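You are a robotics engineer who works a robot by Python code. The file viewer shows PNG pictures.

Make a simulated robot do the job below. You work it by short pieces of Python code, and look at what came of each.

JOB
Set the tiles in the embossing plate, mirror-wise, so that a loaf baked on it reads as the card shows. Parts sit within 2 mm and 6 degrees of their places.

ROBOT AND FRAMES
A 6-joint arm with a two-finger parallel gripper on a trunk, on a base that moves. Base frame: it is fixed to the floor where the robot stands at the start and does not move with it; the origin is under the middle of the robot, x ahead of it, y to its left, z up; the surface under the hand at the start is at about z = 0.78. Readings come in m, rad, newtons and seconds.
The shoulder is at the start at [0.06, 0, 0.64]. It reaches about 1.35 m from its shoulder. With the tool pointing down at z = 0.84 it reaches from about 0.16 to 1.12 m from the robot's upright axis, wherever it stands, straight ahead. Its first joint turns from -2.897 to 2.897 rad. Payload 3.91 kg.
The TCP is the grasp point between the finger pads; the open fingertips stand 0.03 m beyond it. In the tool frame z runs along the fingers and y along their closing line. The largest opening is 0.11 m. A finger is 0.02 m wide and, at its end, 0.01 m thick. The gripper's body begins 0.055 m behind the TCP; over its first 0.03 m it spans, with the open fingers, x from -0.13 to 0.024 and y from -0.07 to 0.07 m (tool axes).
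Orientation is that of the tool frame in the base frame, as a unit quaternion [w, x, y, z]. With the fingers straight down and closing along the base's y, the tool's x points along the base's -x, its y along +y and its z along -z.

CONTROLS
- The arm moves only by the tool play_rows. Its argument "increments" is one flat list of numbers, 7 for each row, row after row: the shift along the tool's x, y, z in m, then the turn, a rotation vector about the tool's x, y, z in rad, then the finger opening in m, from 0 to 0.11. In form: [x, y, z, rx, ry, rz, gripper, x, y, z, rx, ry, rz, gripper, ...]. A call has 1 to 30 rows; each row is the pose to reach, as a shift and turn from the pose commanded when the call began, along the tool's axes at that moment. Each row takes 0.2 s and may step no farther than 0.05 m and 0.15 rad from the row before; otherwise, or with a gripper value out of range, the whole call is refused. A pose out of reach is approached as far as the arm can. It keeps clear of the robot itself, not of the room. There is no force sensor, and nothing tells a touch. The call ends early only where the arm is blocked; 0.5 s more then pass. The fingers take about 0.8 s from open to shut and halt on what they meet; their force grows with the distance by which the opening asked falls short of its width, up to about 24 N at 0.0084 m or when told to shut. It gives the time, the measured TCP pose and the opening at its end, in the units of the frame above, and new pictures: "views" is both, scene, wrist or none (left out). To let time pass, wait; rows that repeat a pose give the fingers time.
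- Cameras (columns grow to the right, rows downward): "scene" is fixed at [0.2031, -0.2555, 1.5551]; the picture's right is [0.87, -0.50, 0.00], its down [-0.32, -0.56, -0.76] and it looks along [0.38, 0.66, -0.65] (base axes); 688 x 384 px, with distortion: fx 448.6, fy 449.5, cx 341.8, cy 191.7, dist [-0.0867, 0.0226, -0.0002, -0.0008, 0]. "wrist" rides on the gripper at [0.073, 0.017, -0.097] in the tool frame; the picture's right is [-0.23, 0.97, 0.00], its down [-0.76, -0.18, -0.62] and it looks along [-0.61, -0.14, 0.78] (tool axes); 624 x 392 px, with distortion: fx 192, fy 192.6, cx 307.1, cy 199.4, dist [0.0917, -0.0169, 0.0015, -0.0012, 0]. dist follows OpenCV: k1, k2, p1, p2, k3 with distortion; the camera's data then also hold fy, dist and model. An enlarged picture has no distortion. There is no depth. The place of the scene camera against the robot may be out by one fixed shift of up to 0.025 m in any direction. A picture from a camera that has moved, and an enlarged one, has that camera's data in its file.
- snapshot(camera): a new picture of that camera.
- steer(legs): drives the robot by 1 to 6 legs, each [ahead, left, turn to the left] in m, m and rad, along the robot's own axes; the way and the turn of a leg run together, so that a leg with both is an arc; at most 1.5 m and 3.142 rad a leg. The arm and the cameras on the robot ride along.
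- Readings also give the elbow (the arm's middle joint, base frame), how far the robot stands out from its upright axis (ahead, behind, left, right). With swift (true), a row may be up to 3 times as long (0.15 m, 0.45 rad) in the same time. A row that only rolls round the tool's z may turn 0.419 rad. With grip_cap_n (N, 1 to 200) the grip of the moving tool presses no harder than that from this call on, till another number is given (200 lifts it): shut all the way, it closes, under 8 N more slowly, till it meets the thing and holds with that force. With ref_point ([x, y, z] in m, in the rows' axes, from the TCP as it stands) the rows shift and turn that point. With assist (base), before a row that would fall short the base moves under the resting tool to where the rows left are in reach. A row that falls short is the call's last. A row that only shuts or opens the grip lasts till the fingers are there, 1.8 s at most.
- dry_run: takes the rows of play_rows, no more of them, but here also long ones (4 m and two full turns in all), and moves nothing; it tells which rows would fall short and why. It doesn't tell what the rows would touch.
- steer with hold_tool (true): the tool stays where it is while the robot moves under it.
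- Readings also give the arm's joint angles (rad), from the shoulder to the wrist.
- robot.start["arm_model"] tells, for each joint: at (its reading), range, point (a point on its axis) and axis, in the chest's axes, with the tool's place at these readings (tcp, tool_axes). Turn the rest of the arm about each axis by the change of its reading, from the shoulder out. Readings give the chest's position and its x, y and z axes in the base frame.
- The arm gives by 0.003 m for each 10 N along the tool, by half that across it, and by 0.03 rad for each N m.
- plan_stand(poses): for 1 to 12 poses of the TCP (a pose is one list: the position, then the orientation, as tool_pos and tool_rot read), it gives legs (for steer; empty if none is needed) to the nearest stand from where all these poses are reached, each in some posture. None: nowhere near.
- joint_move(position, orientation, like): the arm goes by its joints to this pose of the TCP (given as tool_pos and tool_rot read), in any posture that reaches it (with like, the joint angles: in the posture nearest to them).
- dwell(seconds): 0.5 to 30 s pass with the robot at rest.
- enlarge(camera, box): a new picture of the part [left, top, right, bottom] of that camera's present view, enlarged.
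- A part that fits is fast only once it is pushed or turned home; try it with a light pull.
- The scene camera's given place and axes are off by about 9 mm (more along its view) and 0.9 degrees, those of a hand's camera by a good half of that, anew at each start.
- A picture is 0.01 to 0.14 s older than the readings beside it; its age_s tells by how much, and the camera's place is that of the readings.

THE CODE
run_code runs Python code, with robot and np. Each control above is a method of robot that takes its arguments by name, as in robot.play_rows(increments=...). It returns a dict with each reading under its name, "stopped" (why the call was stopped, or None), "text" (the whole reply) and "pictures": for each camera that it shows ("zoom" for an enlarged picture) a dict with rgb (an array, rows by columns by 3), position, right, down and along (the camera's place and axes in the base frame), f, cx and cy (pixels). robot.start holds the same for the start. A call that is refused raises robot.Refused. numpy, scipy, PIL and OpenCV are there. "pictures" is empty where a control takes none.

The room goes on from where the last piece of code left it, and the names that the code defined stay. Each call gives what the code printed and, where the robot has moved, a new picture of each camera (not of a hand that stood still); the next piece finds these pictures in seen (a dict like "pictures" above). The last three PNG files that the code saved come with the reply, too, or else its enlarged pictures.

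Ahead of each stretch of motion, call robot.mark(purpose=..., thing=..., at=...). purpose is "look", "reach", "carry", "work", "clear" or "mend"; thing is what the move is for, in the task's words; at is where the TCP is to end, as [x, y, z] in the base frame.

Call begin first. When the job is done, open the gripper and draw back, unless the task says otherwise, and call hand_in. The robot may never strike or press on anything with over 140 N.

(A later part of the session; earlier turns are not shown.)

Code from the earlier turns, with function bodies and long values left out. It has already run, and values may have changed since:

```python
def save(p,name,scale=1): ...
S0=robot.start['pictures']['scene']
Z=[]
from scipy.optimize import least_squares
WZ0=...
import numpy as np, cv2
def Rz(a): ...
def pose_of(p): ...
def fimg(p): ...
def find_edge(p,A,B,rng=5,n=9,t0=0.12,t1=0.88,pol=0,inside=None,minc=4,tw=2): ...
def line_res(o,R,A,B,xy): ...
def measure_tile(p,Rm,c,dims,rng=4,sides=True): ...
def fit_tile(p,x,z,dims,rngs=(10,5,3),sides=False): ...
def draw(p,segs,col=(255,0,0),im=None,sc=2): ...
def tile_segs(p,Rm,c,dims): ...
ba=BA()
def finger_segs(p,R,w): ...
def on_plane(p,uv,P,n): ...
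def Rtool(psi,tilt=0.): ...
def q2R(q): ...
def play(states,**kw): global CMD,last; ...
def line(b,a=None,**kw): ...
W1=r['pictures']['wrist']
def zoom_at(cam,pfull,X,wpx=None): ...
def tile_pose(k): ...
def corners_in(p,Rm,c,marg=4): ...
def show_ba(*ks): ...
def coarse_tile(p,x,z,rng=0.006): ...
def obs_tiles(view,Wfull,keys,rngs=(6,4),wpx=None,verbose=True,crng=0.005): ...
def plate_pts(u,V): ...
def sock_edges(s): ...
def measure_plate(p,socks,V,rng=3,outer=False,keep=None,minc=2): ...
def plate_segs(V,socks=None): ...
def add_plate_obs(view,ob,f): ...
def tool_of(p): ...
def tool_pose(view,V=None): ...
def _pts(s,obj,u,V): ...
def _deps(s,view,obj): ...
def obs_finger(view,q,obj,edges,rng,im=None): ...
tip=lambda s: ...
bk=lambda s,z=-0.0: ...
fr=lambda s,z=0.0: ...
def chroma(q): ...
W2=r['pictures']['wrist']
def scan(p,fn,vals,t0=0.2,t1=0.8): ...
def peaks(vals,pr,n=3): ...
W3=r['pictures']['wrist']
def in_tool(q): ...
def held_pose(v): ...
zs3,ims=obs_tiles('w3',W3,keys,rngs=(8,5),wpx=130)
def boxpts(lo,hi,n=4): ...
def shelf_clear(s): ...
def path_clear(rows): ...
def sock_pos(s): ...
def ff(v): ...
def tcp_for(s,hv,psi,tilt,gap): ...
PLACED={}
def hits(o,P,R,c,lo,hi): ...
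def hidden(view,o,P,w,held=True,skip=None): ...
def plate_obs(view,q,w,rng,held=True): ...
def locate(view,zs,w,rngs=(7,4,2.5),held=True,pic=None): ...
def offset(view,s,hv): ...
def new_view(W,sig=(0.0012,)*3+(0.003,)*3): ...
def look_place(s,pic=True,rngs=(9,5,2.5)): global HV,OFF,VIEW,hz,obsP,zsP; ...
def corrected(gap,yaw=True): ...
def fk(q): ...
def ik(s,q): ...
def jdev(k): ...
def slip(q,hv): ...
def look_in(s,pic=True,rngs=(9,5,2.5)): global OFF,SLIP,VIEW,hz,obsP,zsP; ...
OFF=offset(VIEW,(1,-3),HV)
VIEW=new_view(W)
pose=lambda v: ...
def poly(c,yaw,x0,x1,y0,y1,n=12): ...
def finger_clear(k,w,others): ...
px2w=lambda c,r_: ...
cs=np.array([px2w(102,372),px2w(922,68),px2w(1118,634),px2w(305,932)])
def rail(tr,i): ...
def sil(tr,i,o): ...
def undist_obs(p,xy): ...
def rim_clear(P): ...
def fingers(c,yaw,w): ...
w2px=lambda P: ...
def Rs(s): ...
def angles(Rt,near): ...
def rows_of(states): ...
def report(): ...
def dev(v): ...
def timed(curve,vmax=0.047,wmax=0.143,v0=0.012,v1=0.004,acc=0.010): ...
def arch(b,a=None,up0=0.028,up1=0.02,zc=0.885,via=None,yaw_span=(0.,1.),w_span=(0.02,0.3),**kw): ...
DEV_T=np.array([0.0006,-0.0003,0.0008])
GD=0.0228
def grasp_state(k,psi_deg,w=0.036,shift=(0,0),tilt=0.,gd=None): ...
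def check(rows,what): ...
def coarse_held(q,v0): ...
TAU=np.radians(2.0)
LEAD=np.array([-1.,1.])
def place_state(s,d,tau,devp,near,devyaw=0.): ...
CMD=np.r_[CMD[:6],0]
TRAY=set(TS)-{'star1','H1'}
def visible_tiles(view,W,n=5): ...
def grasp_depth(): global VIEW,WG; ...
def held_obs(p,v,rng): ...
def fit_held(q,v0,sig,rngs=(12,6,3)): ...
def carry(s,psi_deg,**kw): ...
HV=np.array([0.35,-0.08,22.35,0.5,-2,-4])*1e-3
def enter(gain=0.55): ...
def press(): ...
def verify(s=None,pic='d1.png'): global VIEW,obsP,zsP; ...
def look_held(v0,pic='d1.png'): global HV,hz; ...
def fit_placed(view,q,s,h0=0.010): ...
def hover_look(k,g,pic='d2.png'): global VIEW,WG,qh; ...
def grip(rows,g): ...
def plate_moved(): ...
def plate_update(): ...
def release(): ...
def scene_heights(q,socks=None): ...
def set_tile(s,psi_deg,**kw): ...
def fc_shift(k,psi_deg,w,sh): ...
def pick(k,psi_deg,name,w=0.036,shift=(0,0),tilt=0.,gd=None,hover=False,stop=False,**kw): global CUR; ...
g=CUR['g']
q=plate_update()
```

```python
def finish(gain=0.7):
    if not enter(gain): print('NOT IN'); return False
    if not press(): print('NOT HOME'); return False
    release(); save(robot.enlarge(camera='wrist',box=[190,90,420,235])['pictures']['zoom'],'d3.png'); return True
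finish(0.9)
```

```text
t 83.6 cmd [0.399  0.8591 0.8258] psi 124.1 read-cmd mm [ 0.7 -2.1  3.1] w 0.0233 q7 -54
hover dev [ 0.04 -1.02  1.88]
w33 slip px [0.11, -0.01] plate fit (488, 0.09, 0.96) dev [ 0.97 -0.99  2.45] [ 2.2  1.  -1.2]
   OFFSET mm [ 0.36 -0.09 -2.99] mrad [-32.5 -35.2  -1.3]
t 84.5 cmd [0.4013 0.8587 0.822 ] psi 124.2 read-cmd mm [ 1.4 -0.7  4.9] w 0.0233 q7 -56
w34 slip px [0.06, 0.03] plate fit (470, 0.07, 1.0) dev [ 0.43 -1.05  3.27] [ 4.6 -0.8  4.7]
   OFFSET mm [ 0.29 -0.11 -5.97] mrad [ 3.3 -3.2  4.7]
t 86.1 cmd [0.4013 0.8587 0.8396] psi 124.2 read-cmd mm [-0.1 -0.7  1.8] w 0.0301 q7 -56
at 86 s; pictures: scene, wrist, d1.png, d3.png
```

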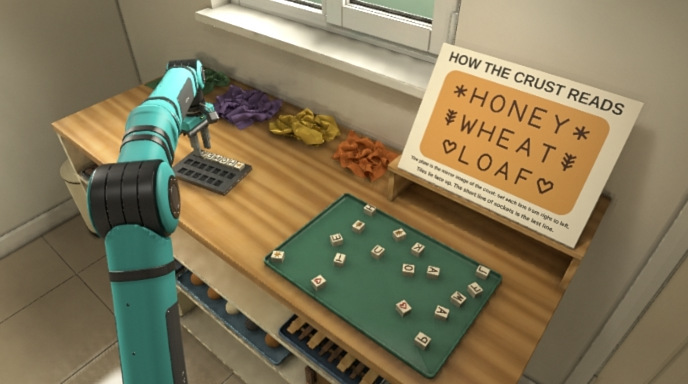

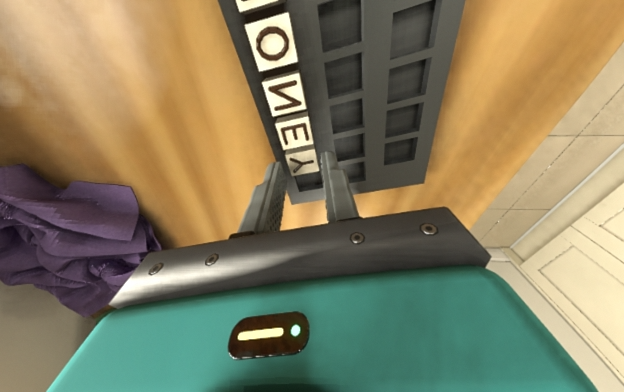

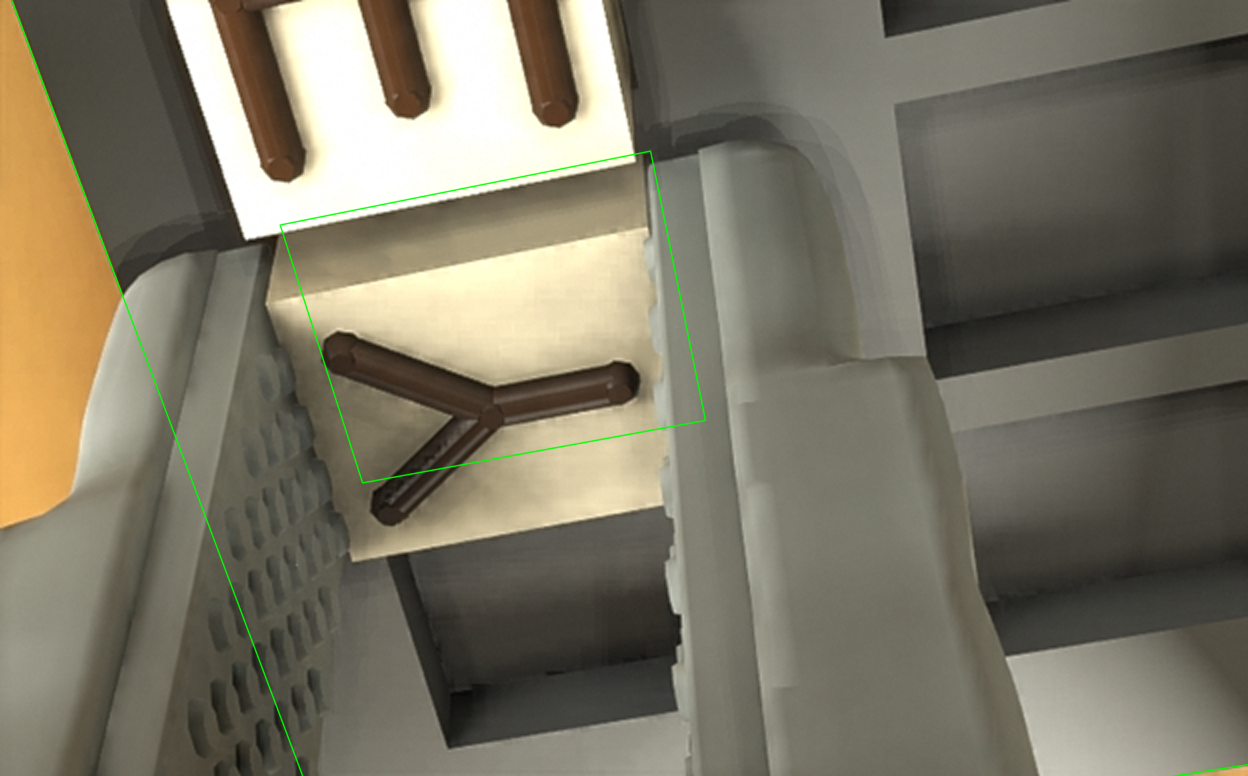

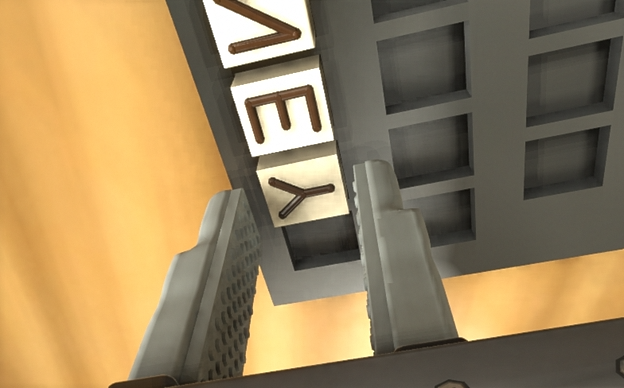

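```python
DEV_PA=np.array([0.00125,-0.0005,0.0015]); DEV_PB=np.array([0.0003,-0.001,0.0019])
pick('star2',51,'star tile',w=0.030,gd=0.0255,hover=True,stop=True)
a=robot.enlarge(camera='wrist',box=[220,100,400,213])['pictures']['zoom']; save(a,'d1.png',2)
b=zoom_at('scene',ba.fix('S',S0),tile_pose('star2')[1]); save(b,'d3.png',2)
```

```text
reach 16 rows; shelf clearance {'body': 214, 'over': 192, 'cam': 353, 'wrist': 266} q7 -56..-4
t 89.8 cmd [0.4295 0.4005 0.8374] psi 50.9 read-cmd mm [ 1.2 -0.4  0.3] w 0.0301 q7 -4
hover over star2 dev mm [ 0.87 -0.18  0.14] yaw mrad 1.0 27 res 0.02
at 90 s; pictures: scene, wrist, d2.png, d1.png, d3.png
```

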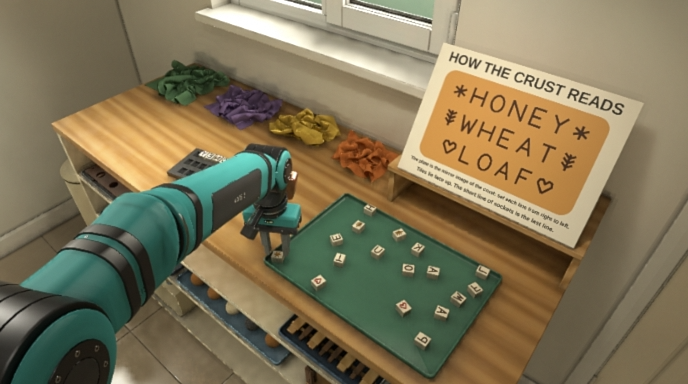

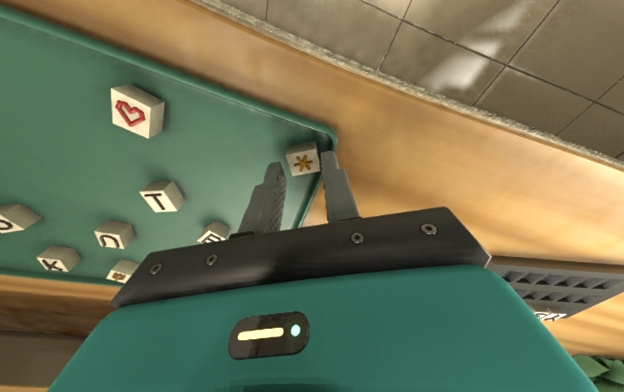

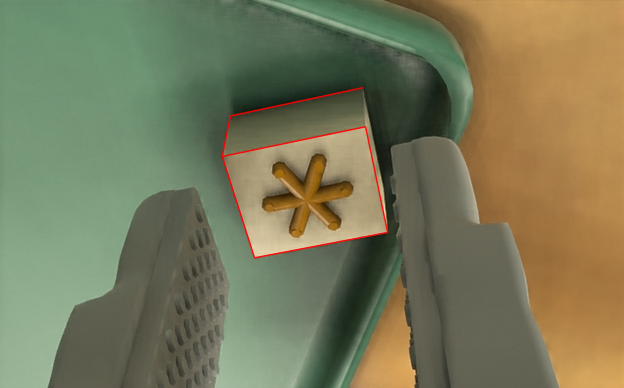

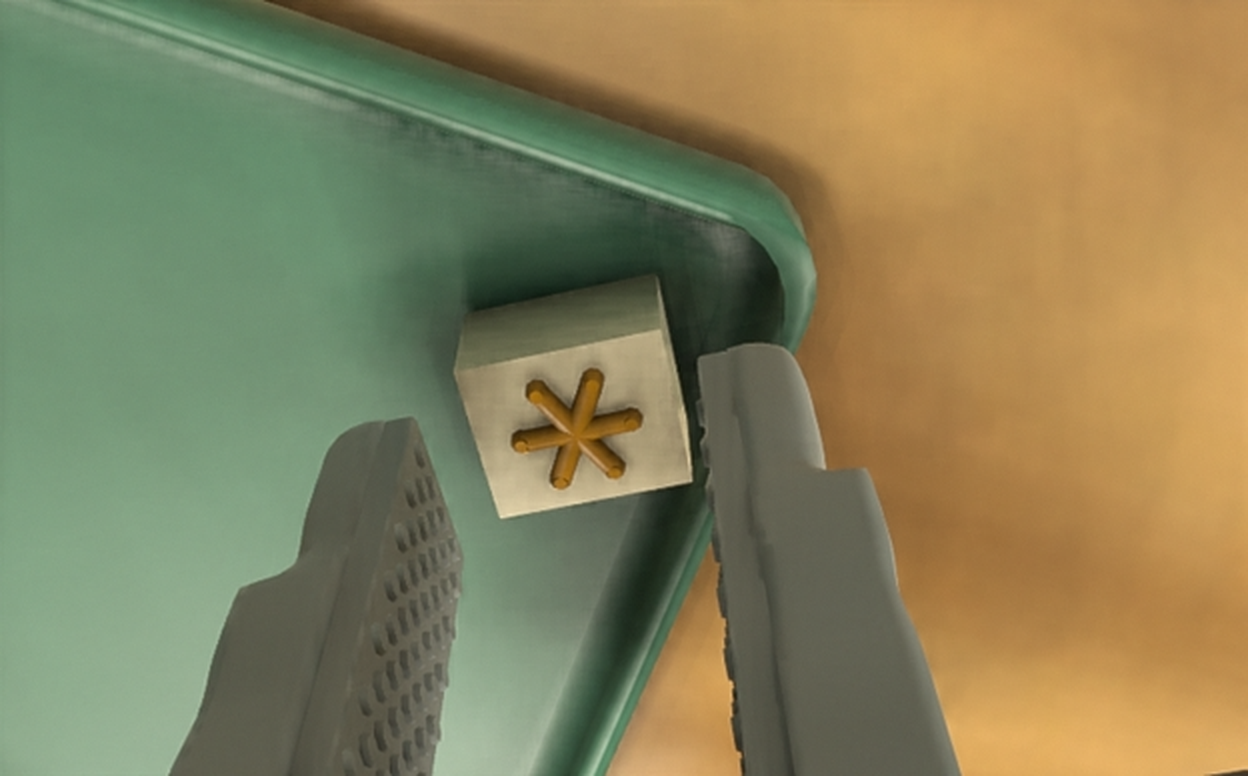

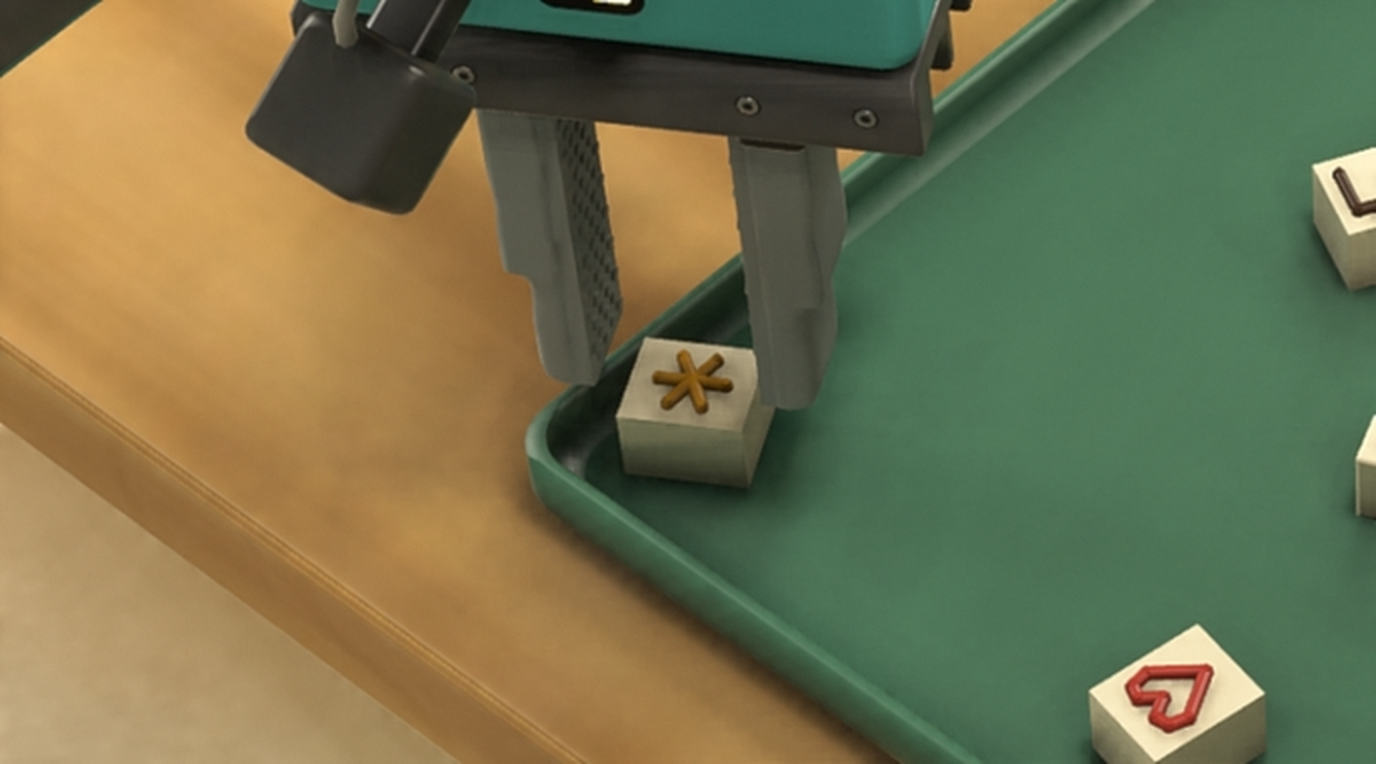

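```python
def pose_from_tiles(view,W,keys):
    n0=len(ba.obs); obs_tiles(view,W,keys,rngs=(8,5),wpx=140,verbose=False); mine=ba.obs[n0:]; key='v_'+view
    def f(v):
        V=dict(ba.val); V[key]=v; return np.concatenate([ba.res(o,V) for o in mine]+[0.5*v/ba.prior[key][1]])
    s=least_squares(f,ba.val[key],loss='cauchy',f_scale=0.7,x_scale=[1e-3]*3+[5e-3]*3); ba.val[key]=s.x
    print(view,[o[1] for o in mine],'res %.2f'%np.median(abs(s.fun)),'dev',*dev(view))
pose_from_tiles(VIEW,WG,['star2','heart2','T','U'])
pics=[(ba.fix('S',z),(0,3)) for z in Z+[b]]+[(ba.fix('w0',z),(0,1,2,3)) for z in WZ0]+[(ba.fix(k,w),(1,2,3)) for k,w in (('w1',W1),('w2',W2),('w3',W3))]+[(ba.fix(VIEW,a),(3,))]+[(ba.fix('w3',z),(1,2,3)) for z in zs3]
pics=[(chroma(p),e) for p,e in pics]
tr=np.array([*cs.mean(0),0.351,0.148,0.2185,0.7912,0.002])
# keep the far and right rails where the last fit had them
tr[:2]=np.array([0.5917,0.2489])+Rz(0.351)[:2,0]*(0.170-0.148)
for it in range(3):
    OB=[]
    for j,(p,es) in enumerate(pics):
        for i in es:
            A,B=sil(tr,i,p['position'])
            if (p['position']-A)@rail(tr,i)[2]>0.008: continue
            for t in np.arange(0.04,0.94,0.03):
                xy=find_edge(p,A+(B-A)*t,A+(B-A)*(t+0.03),rng=(10,6,4)[it]*(1 if p['f']>400 else 0.4),n=2,minc=12)
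                if len(xy): OB.append((p,i,undist_obs(p,xy),j))
    one=lambda t,o:line_res(*pose_of(o[0]),*sil(t,o[1],o[0]['position']),o[2])*np.linalg.norm(o[0]['position']-sum(rail(t,o[1])[:2])/2)*1e3
    f=lambda t:np.concatenate([one(t,o) for o in OB]+[[(t[3]-0.148)*1e3]])
    s=least_squares(f,tr,loss='cauchy',f_scale=0.3,x_scale=1e-3); tr=s.x; print(tr,len(s.fun),np.median(abs(s.fun)),'top %.4f'%(tr[5]+tr[6]))
for j in sorted(set(o[3] for o in OB)):
    for i in range(4):
        rr=[one(tr,o) for o in OB if o[3]==j and o[1]==i]
        if rr:
            A,B,n=rail(tr,i); d=pics[j][0]['position']-A
            print(j,i,'elev %.0f'%np.degrees(np.arctan2(d[2],-d@n)),len(rr),round(float(np.median(np.concatenate(rr))),2))
```

```text
w35 ['star2', 'heart2', 'T', 'U'] res 0.16 dev [ 0.95 -0.28  0.18] [ 3.3 -1.5  5. ]
[0.6129 0.2566 0.3509 0.148  0.2198 0.792  0.0006] 408 0.11654699262128937 top 0.7926
[0.6128 0.2566 0.351  0.148  0.2197 0.7919 0.0007] 416 0.1114741720603678 top 0.7926
[0.6128 0.2566 0.3509 0.148  0.2197 0.7919 0.0007] 417 0.11038233625273539 top 0.7926
0 0 elev 48 6 0.1
0 3 elev 54 29 -0.11
1 3 elev 54 9 -0.03
2 0 elev 48 21 -0.02
2 3 elev 54 5 -0.08
3 0 elev 48 2 -0.02
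4 0 elev 48 9 0.05
8 3 elev 54 12 -0.08
9 3 elev 85 16 -0.0
11 0 elev 46 3 -0.35
12 0 elev 46 2 -0.0
12 1 elev 41 2 0.1
13 1 elev 41 6 0.17
14 1 elev 46 11 0.34
14 3 elev 53 13 0.86
15 1 elev 41 19 0.11
15 3 elev 32 13 0.33
16 1 elev 36 15 -0.17
16 3 elev 28 12 0.05
17 3 elev 74 5 0.05
21 1 elev 36 3 -0.47
23 1 elev 36 9 -0.29
at 90 s; pictures: 351_zoom.png, 352_zoom.png, 353_zoom.png
```

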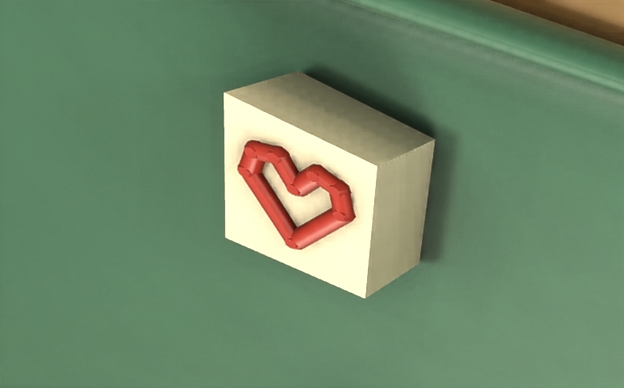

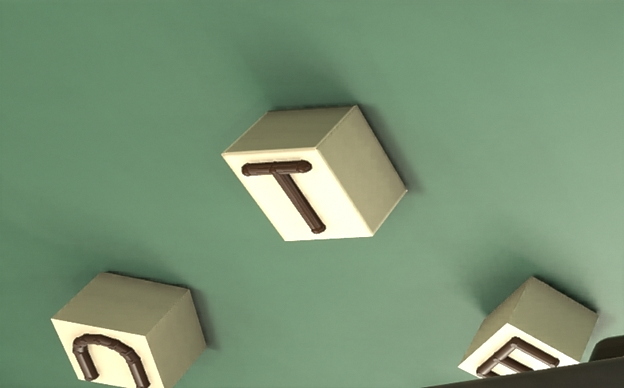

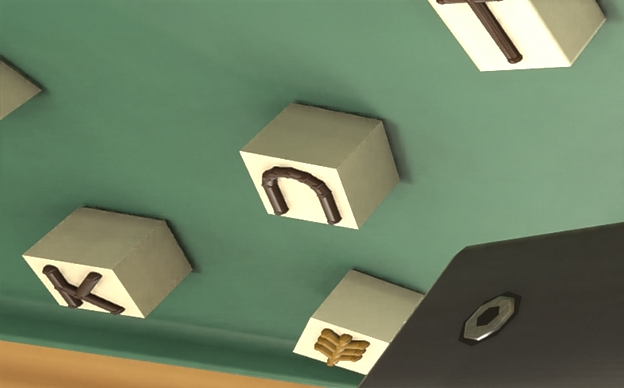

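```python
g=CUR['g']
grip(line(g,v0=0.005,v1=0.003,acc=0.003),g)
b=zoom_at('scene',ba.fix('S',S0),tile_pose('star2')[1]); save(b,'d3.png',1.5)
```

```text
t 91.4 cmd [0.4294 0.4005 0.8244] psi 50.9 read-cmd mm [1.9 0.2 2. ] w 0.0234 q7 -4
held [ 0.31 -0.07 26.62 -0.57  2.11  3.2 ] [(11, -0.02), (11, 0.01), (11, 0.01), (7, 0.02)]
at 91 s; pictures: scene, wrist, d1.png, d3.png
```

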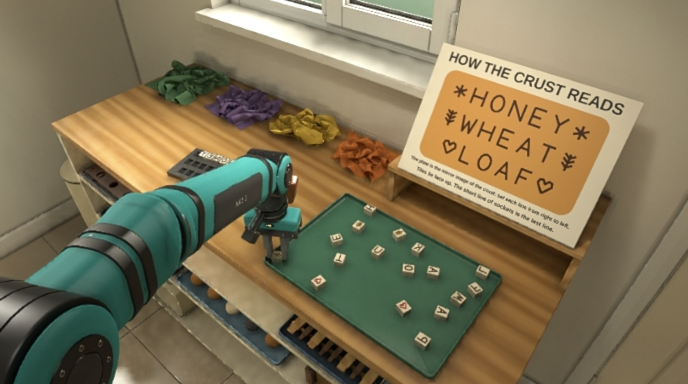

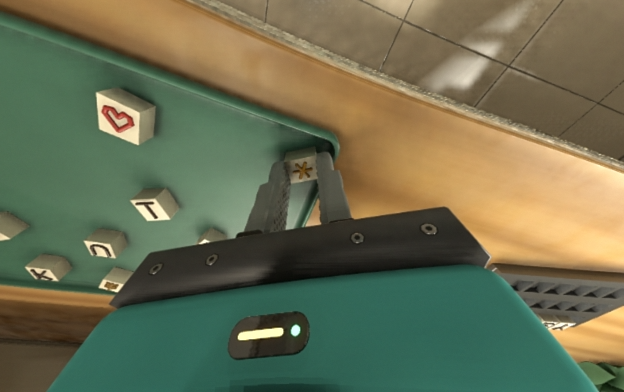

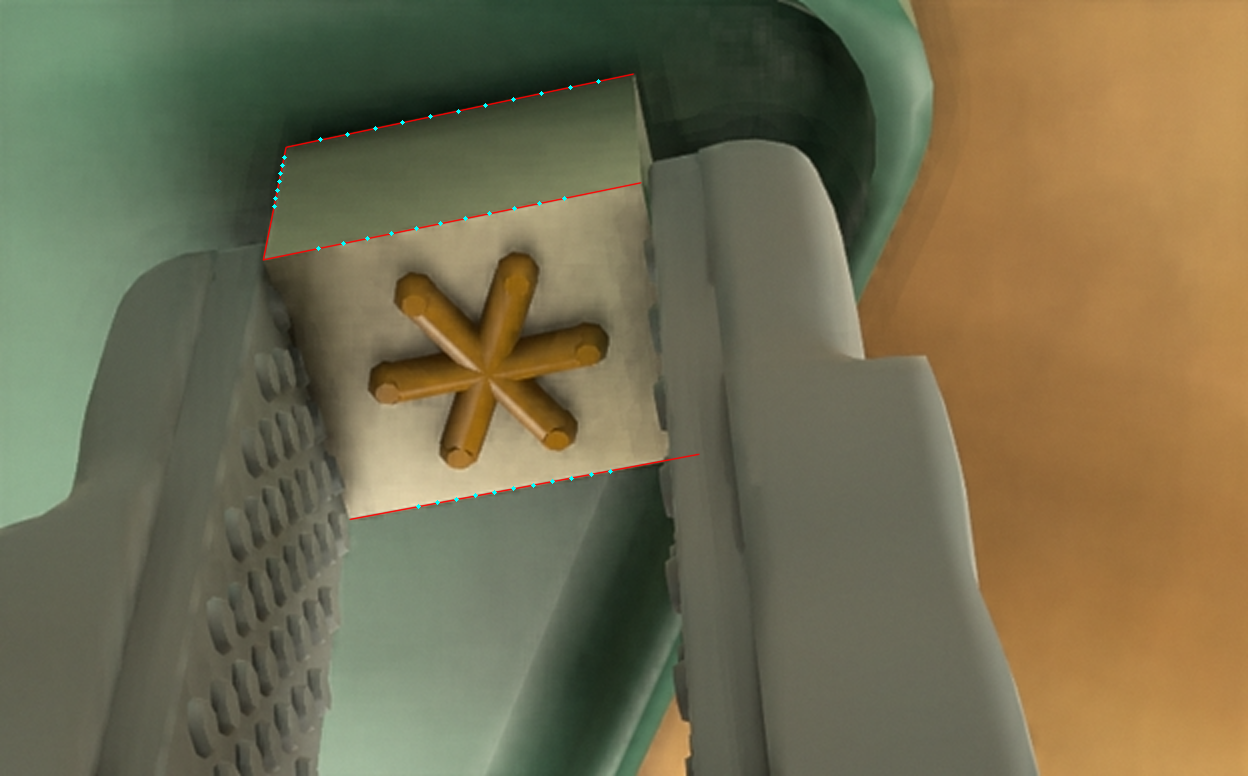

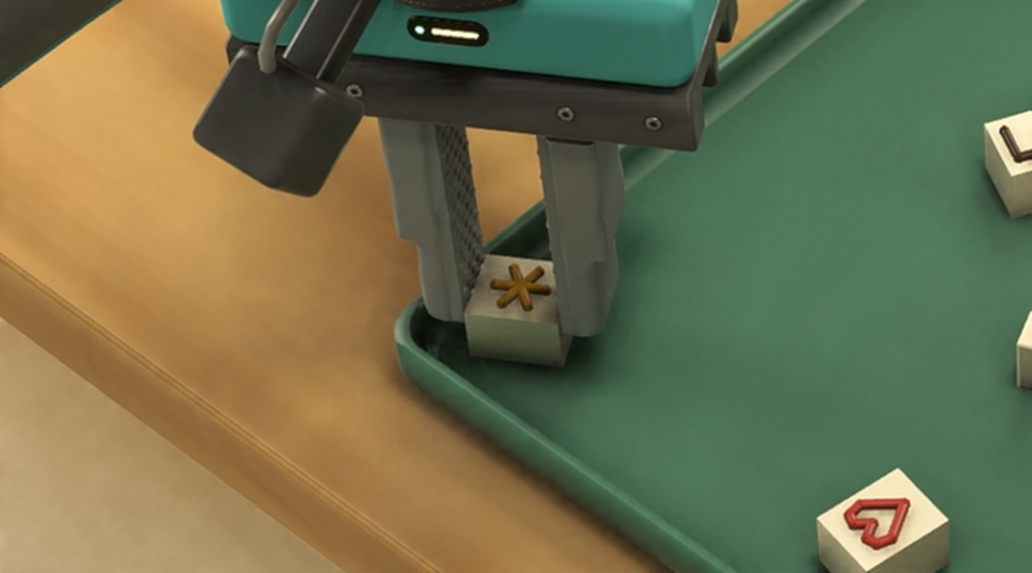

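```python
def hidden(view,o,P,w,held=True,skip=None):
    pt,Rt=tool_pose(view); m_=0.0015
    B=[([-0.06,-0.075,-0.085],[0.028,0.075,-0.05])]
    for sg in (1,-1):
        for y1,z1 in ((0.011,0.03),(0.017,0.011)):
            ys=sorted([sg*(w/2-m_),sg*(w/2+y1+m_)]); B.append(([-0.0115,ys[0],-0.06],[0.0115,ys[1],z1+m_]))
    h=np.zeros(len(P),bool)
    for lo,hi in B: h|=hits(o,P,Rt,pt,lo,hi)
    if held:
        Rm,c=held_pose(HV); h|=hits(o,P,Rt@Rm,pt+Rt@c,[-0.0135,-0.0115,-0.0175],[0.0135,0.0115,0.003])
    for s in PLACED:
        if s!=skip: h|=hits(o,P,Rz(ba.val['plate'][2]),sock_pos(s),[-0.0135,-0.0115,-0.001],[0.0135,0.0115,0.0115])
    return h
def hover_ok():
    return np.linalg.norm(OFF[0][:2]+0.00045*LEAD)<0.0025 and abs(OFF[0][2]-0.004)<0.0025 and abs(OFF[1][2])<0.015
DEV_P=DEV_PB; hv0=HV.copy()
carry((1,3),124)
print('moved in fingers',((HV-hv0)*1e3).round(2))
if hover_ok() and np.linalg.norm(HV[:3]-hv0[:3])<0.0004 and abs(HV[4]-hv0[4])<0.01: finish(0.75)
```

```text
carry 16 rows; shelf clearance {'body': 222, 'over': 199, 'cam': 361, 'wrist': 270} q7 -54..-4
t 95.2 cmd [0.385  0.8809 0.8365] psi 124.1 read-cmd mm [-1.  -0.5  3.4] w 0.0234 q7 -53
w36 held [ 0.36 -0.08 26.57 -0.79  2.39  4.47] [(11, 0.04), (11, -0.05), (11, 0.05), (7, -0.03)]
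   plate fit (453, 0.08, 0.96) dev [-1.22 -1.32  2.89] [-1.5  0.8  7.2]
   OFFSET mm [-1.05  0.06  5.04] mrad [-35.9 -33.3   6. ]
moved in fingers [ 0.04 -0.   -0.05 -0.22  0.28  1.27]
t 97.0 cmd [0.3851 0.8814 0.8281] psi 124.2 read-cmd mm [ 1.2 -0.5  3.1] w 0.0234 q7 -53
hover dev [-1.25 -1.37  2.89]
w37 slip px [-0.03, -0.09] plate fit (440, 0.09, 0.96) dev [-0.48 -1.45  2.33] [-0.8  0.3  5.2]
   OFFSET mm [-0.09 -0.07 -3.91] mrad [-35.3 -34.3   5.2]
t 97.8 cmd [0.3876 0.8809 0.8243] psi 124.2 read-cmd mm [ 1.5 -2.4  4.4] w 0.0234 q7 -54
w38 slip px [0.06, -0.05] plate fit (431, 0.08, 1.0) dev [-0.65 -1.14  3.96] [-0.5 -2.3  5. ]
   OFFSET mm [ 0.33 -0.07 -6.09] mrad [-1.8 -1.6  5. ]
t 99.3 cmd [0.3876 0.8809 0.8419] psi 124.2 read-cmd mm [0.3 0.  4. ] w 0.03 q7 -54
at 99 s; pictures: scene, wrist, d2.png, d1.png, d3.png
```

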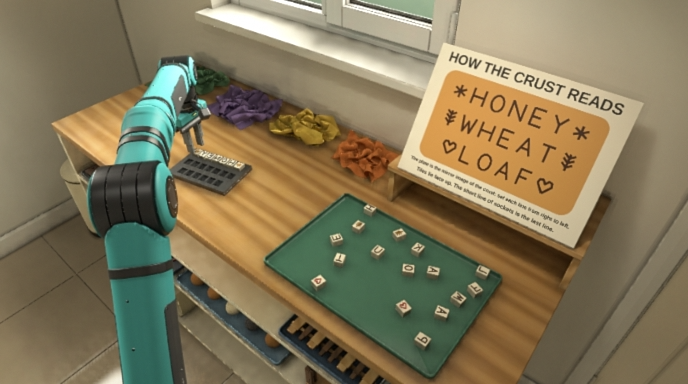

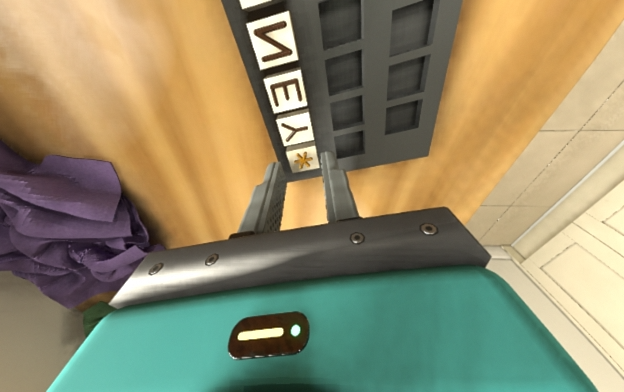

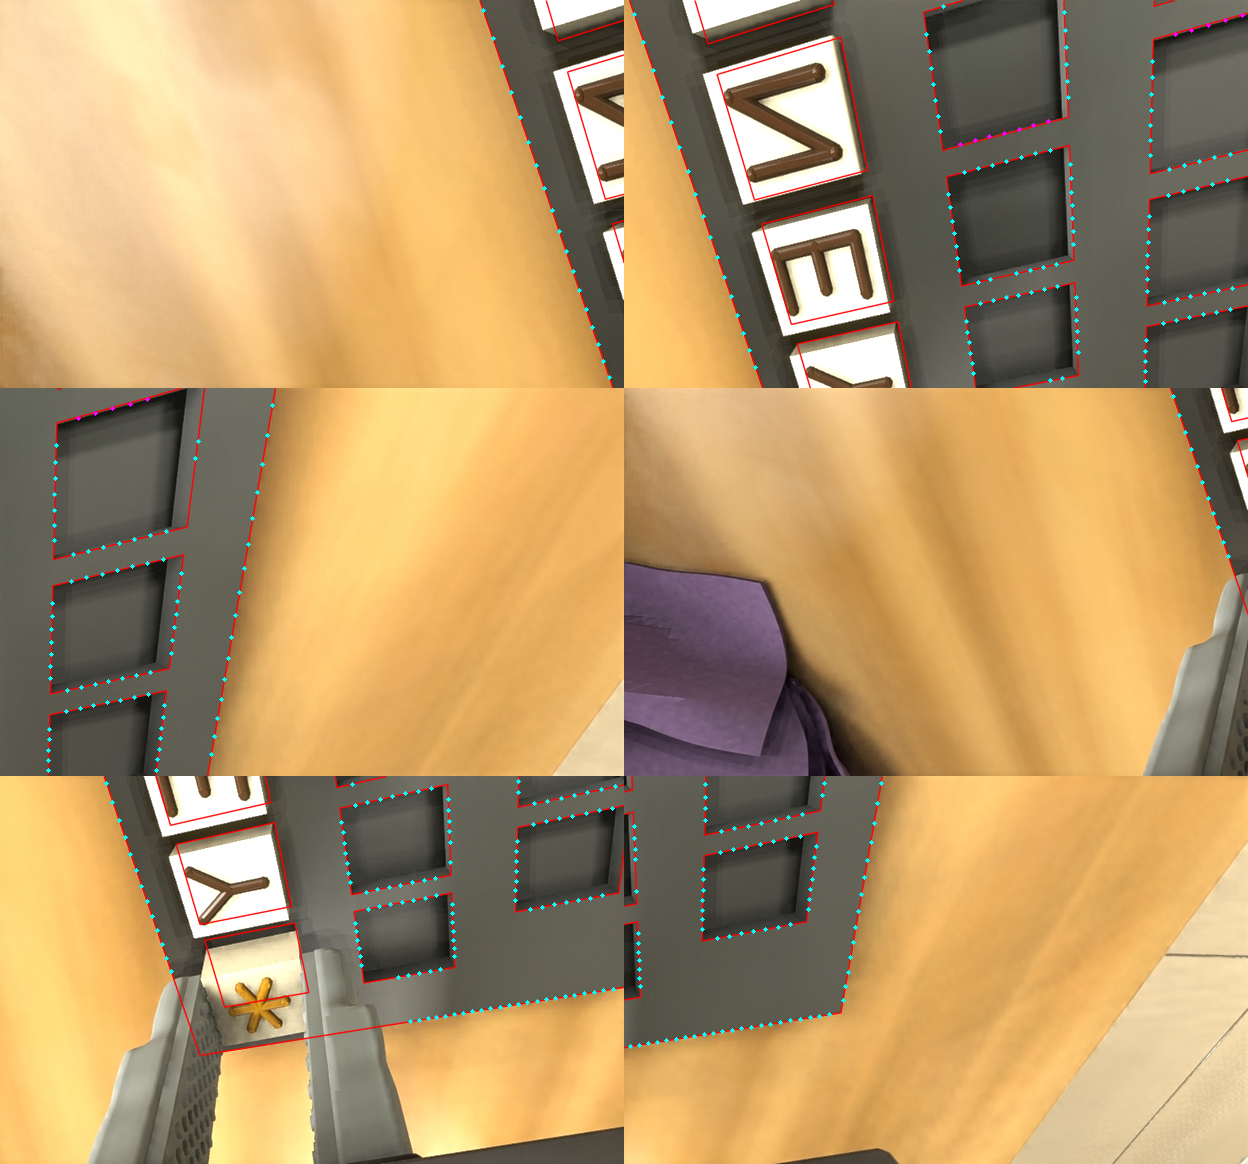

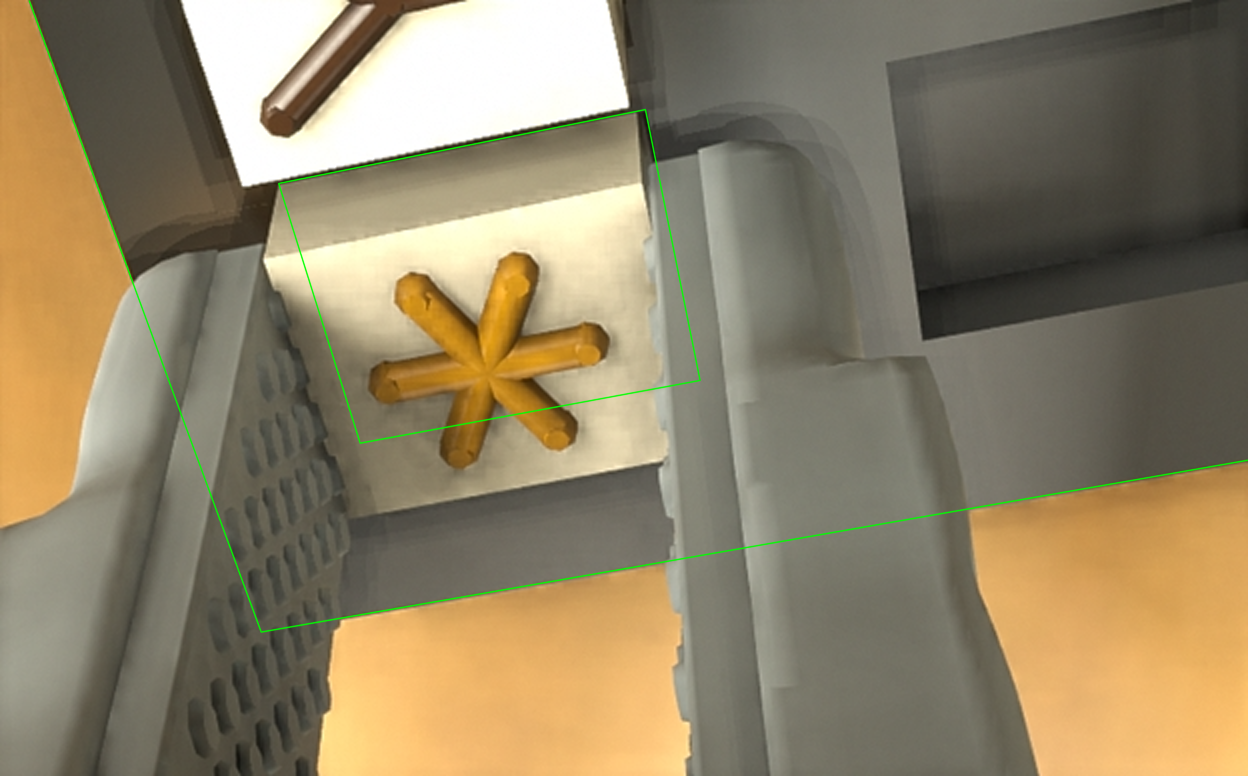

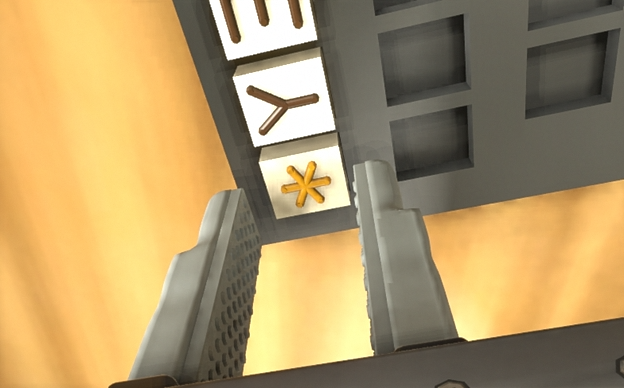

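```python
def set_tile(s,psi_deg,gain=0.75,**kw):
    global DEV_P
    DEV_P=DEV_PA if psi_deg<0 else DEV_PB
    q=plate_update(); scene_heights(q,list(PLACED)[-2:]); hv0=HV.copy(); kw.setdefault('up1',0.024)
    carry(s,psi_deg,**kw)
    if not(hover_ok() and np.linalg.norm(HV[:3]-hv0[:3])<0.0005 and abs(HV[4]-hv0[4])<0.012): print('HOVER OFF'); return False
    ok=finish(gain)
    if ok: save(q,'d2.png',1.2)
    return ok
pick('wheat2',112,'wheat ear tile')
set_tile((0,-3),124)
```

```text
reach 18 rows; shelf clearance {'body': 58, 'over': 92, 'cam': 130, 'wrist': 104} q7 -78..-55
t 103.9 cmd [0.6347 0.389  0.8217] psi 112.3 read-cmd mm [1.  0.2 2.4] w 0.023 q7 -78
held [-1.36 -0.09 23.39  0.04  1.64  0.71] [(11, -0.01), (11, 0.03), (11, -0.03), (7, -0.07)]
plate shift mm, mrad [ 1.26  0.24 -7.4 ] total [1.53 1.56 1.23] 311 res 0.07 True
top mm, side mm, turn deg: {'Y': (10.0, 0.3, 0.2, 36), 'star2': (10.0, 0.3, 0.2, 36)}
carry 14 rows; shelf clearance {'body': 63, 'over': 92, 'cam': 135, 'wrist': 114} q7 -78..-61
t 107.2 cmd [0.4374 0.7327 0.8333] psi 123.5 read-cmd mm [ 1.1 -1.1  2.5] w 0.023 q7 -59
w39 held [-1.35 -0.07 23.34 -0.16  2.98  1.3 ] [(11, 0.03), (11, -0.08), (11, 0.06), (7, 0.04)]
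   plate fit (229, 0.06, 1.0) dev [ 0.78 -0.23  1.59] [ 2.6  3.  -2.6]
   OFFSET mm [1.22 0.03 3.74] mrad [-32.5 -33.6  -3.3]
t 108.7 cmd [0.4361 0.7322 0.8259] psi 123.6 read-cmd mm [-0.2 -0.5  3. ] w 0.023 q7 -59
hover dev [ 0.67 -0.13  1.59]
w40 slip px [0.03, -0.04] plate fit (211, 0.05, 1.0) dev [ 1.34 -0.52  2.64] [ 2.1  2.9 -3.1]
   OFFSET mm [ 0.19 -0.14 -2.63] mrad [-31.6 -33.6  -3.2]
t 109.7 cmd [0.4384 0.7318 0.8221] psi 123.6 read-cmd mm [ 0.8 -0.2  3.1] w 0.023 q7 -61
w41 slip px [0.05, 0.0] plate fit (208, 0.05, 1.0) dev [ 0.92 -0.5   2.95] [ 6.2  0.1 -1.7]
   OFFSET mm [ 0.33 -0.1  -6.11] mrad [ 5.3 -3.3 -1.7]
t 111.4 cmd [0.4384 0.7318 0.8397] psi 123.6 read-cmd mm [ 1.3 -0.7  1. ] w 0.03 q7 -61
at 111 s; pictures: scene, wrist, d1.png, d3.png, d2.png
```

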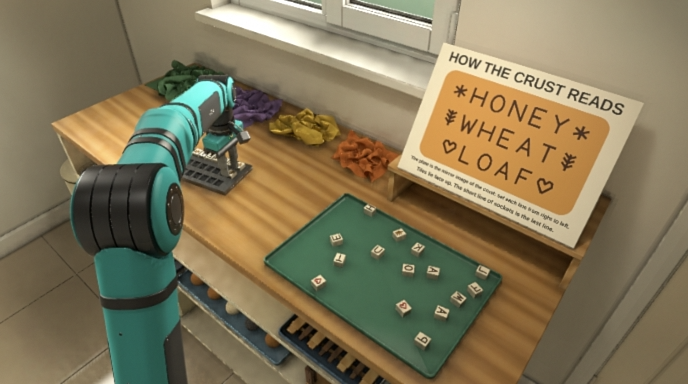

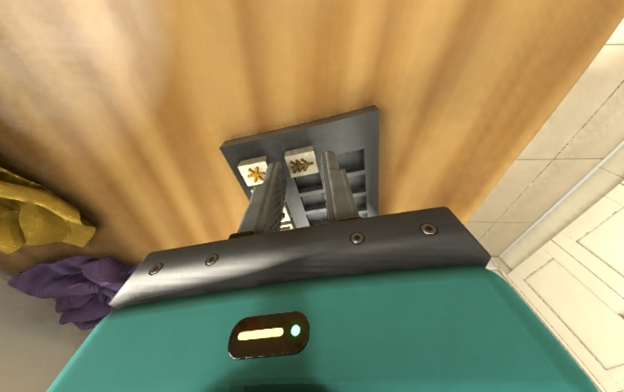

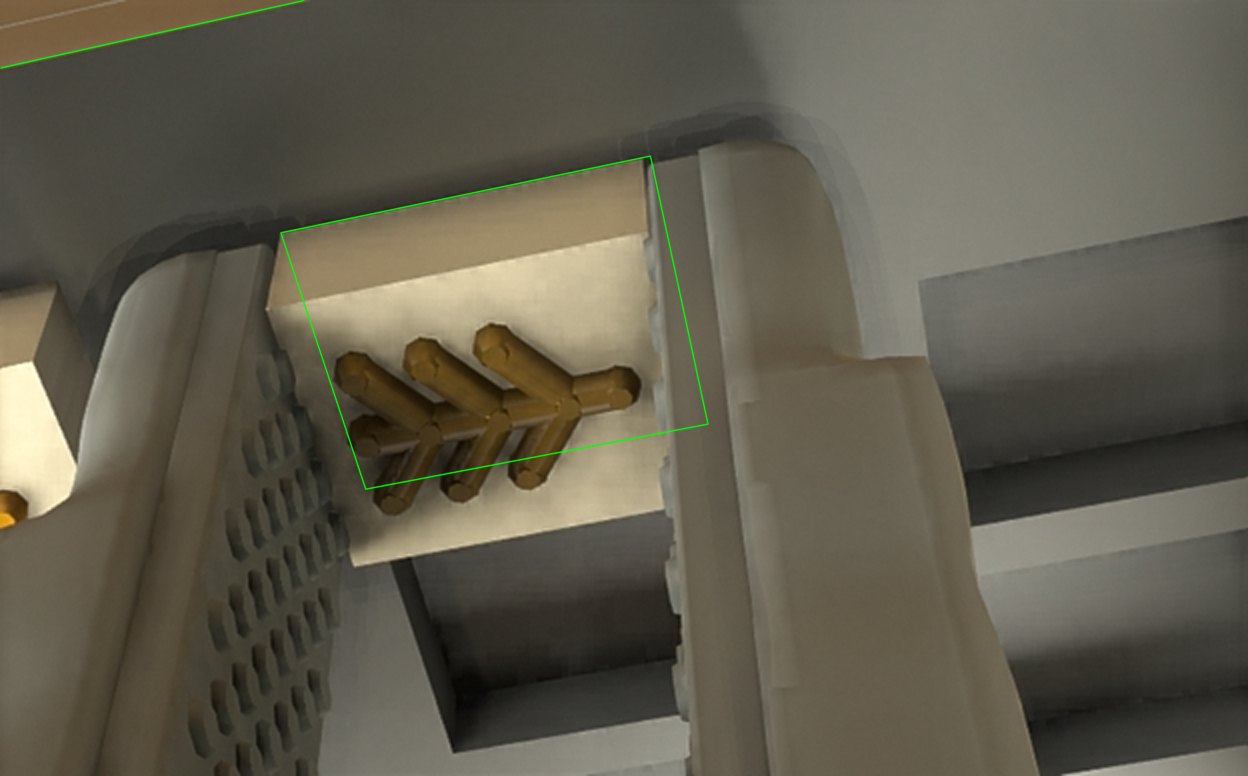

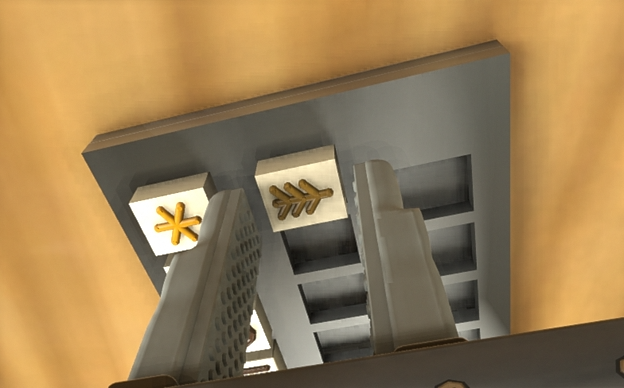

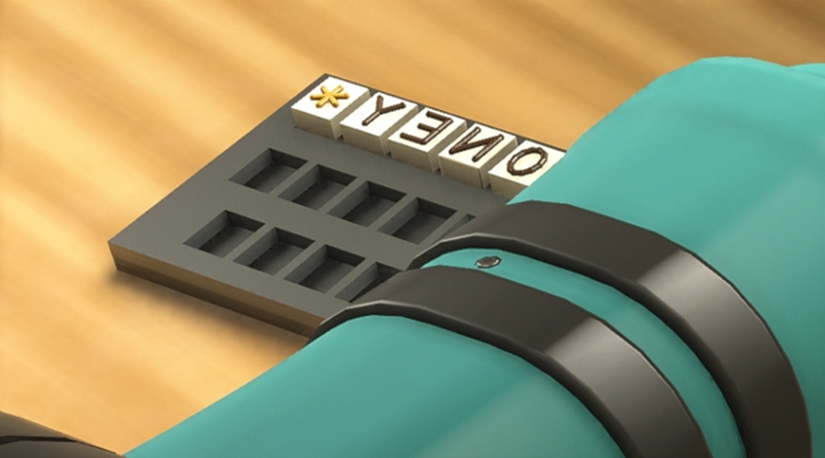

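```python
def press():
    s=CUR['s']; devp=CUR['devp']
    rows=[place_state(s,[-0.0004,0.0001,z*1e-3],TAU*f_,devp,CMD[3]) for z,f_ in ((-4.8,0.5),(-6.4,0.),(-7.3,0.))]
    play(rows); report(); look_in(s)
    return OFF[0][2]<-0.0056
DEV_PB=np.array([0.0005,-0.0006,0.0018])
print(fc_shift('W',13,0.036,(0,0)))
pick('W',13,'W tile')
set_tile((0,-2),-57)
```

```text
(22.1, 'F', 'rim 18.3')
reach 21 rows; shelf clearance {'body': 93, 'over': 36, 'cam': 218, 'wrist': 133} q7 -61..-4
t 117.0 cmd [0.6996 0.1065 0.8217] psi 13.2 read-cmd mm [-0.7 -2.3  0.1] w 0.0236 q7 -4
held [-0.81 -0.09 21.24 -0.51  3.07  7.72] [(11, -0.01), (11, -0.0), (11, -0.0), (7, -0.15)]
plate shift mm, mrad [1.19 0.02 6.28] total [2.72 1.58 7.51] 401 res 0.06 True
top mm, side mm, turn deg: {'star2': (10.0, 0.2, 0.2, 36), 'wheat2': (9.9, 0.2, 0.0, 36)}
carry 20 rows; shelf clearance {'body': 101, 'over': 37, 'cam': 226, 'wrist': 142} q7 -4..120
t 122.0 cmd [0.4231 0.7552 0.8315] psi -55.7 read-cmd mm [ 1.6 -0.7  2.6] w 0.0232 q7 121
w42 held [-0.91 -0.09 21.27 -0.51  3.06  9.51] [(11, 0.01), (11, 0.08), (11, -0.04), (7, -0.01)]
   plate fit (533, 0.09, 0.97) dev [3.08 0.5  1.57] [-1.7 -1.3  6.8]
   OFFSET mm [ 2.55 -0.81  4.05] mrad [-36.9 -35.2   5.1]
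t 123.8 cmd [0.4206 0.7547 0.8239] psi -55.6 read-cmd mm [ 0.9 -0.8  3.7] w 0.0232 q7 122
hover dev [3.14 0.45 1.58]
w43 slip px [0.02, -0.27] plate fit (459, 0.1, 0.96) dev [ 2.68 -0.02  2.69] [ 0.  -5.1  8.4]
   OFFSET mm [-0.24  0.   -2.46] mrad [-37.6 -39.3   8.4]
t 124.6 cmd [0.4224 0.7542 0.8202] psi -55.6 read-cmd mm [ 0.9 -0.1  3. ] w 0.0234 q7 120
w44 slip px [-0.0, -0.29] plate fit (451, 0.09, 1.0) dev [2.6  0.19 3.06] [ 2.2 -5.3  6.8]
   OFFSET mm [-0.25  0.08 -5.8 ] mrad [-1.1 -5.6  6.8]
t 126.1 cmd [0.4224 0.7542 0.8378] psi -55.6 read-cmd mm [ 0.5 -0.6  2.3] w 0.0304 q7 120
at 126 s; pictures: scene, wrist, d1.png, d3.png, d2.png
```

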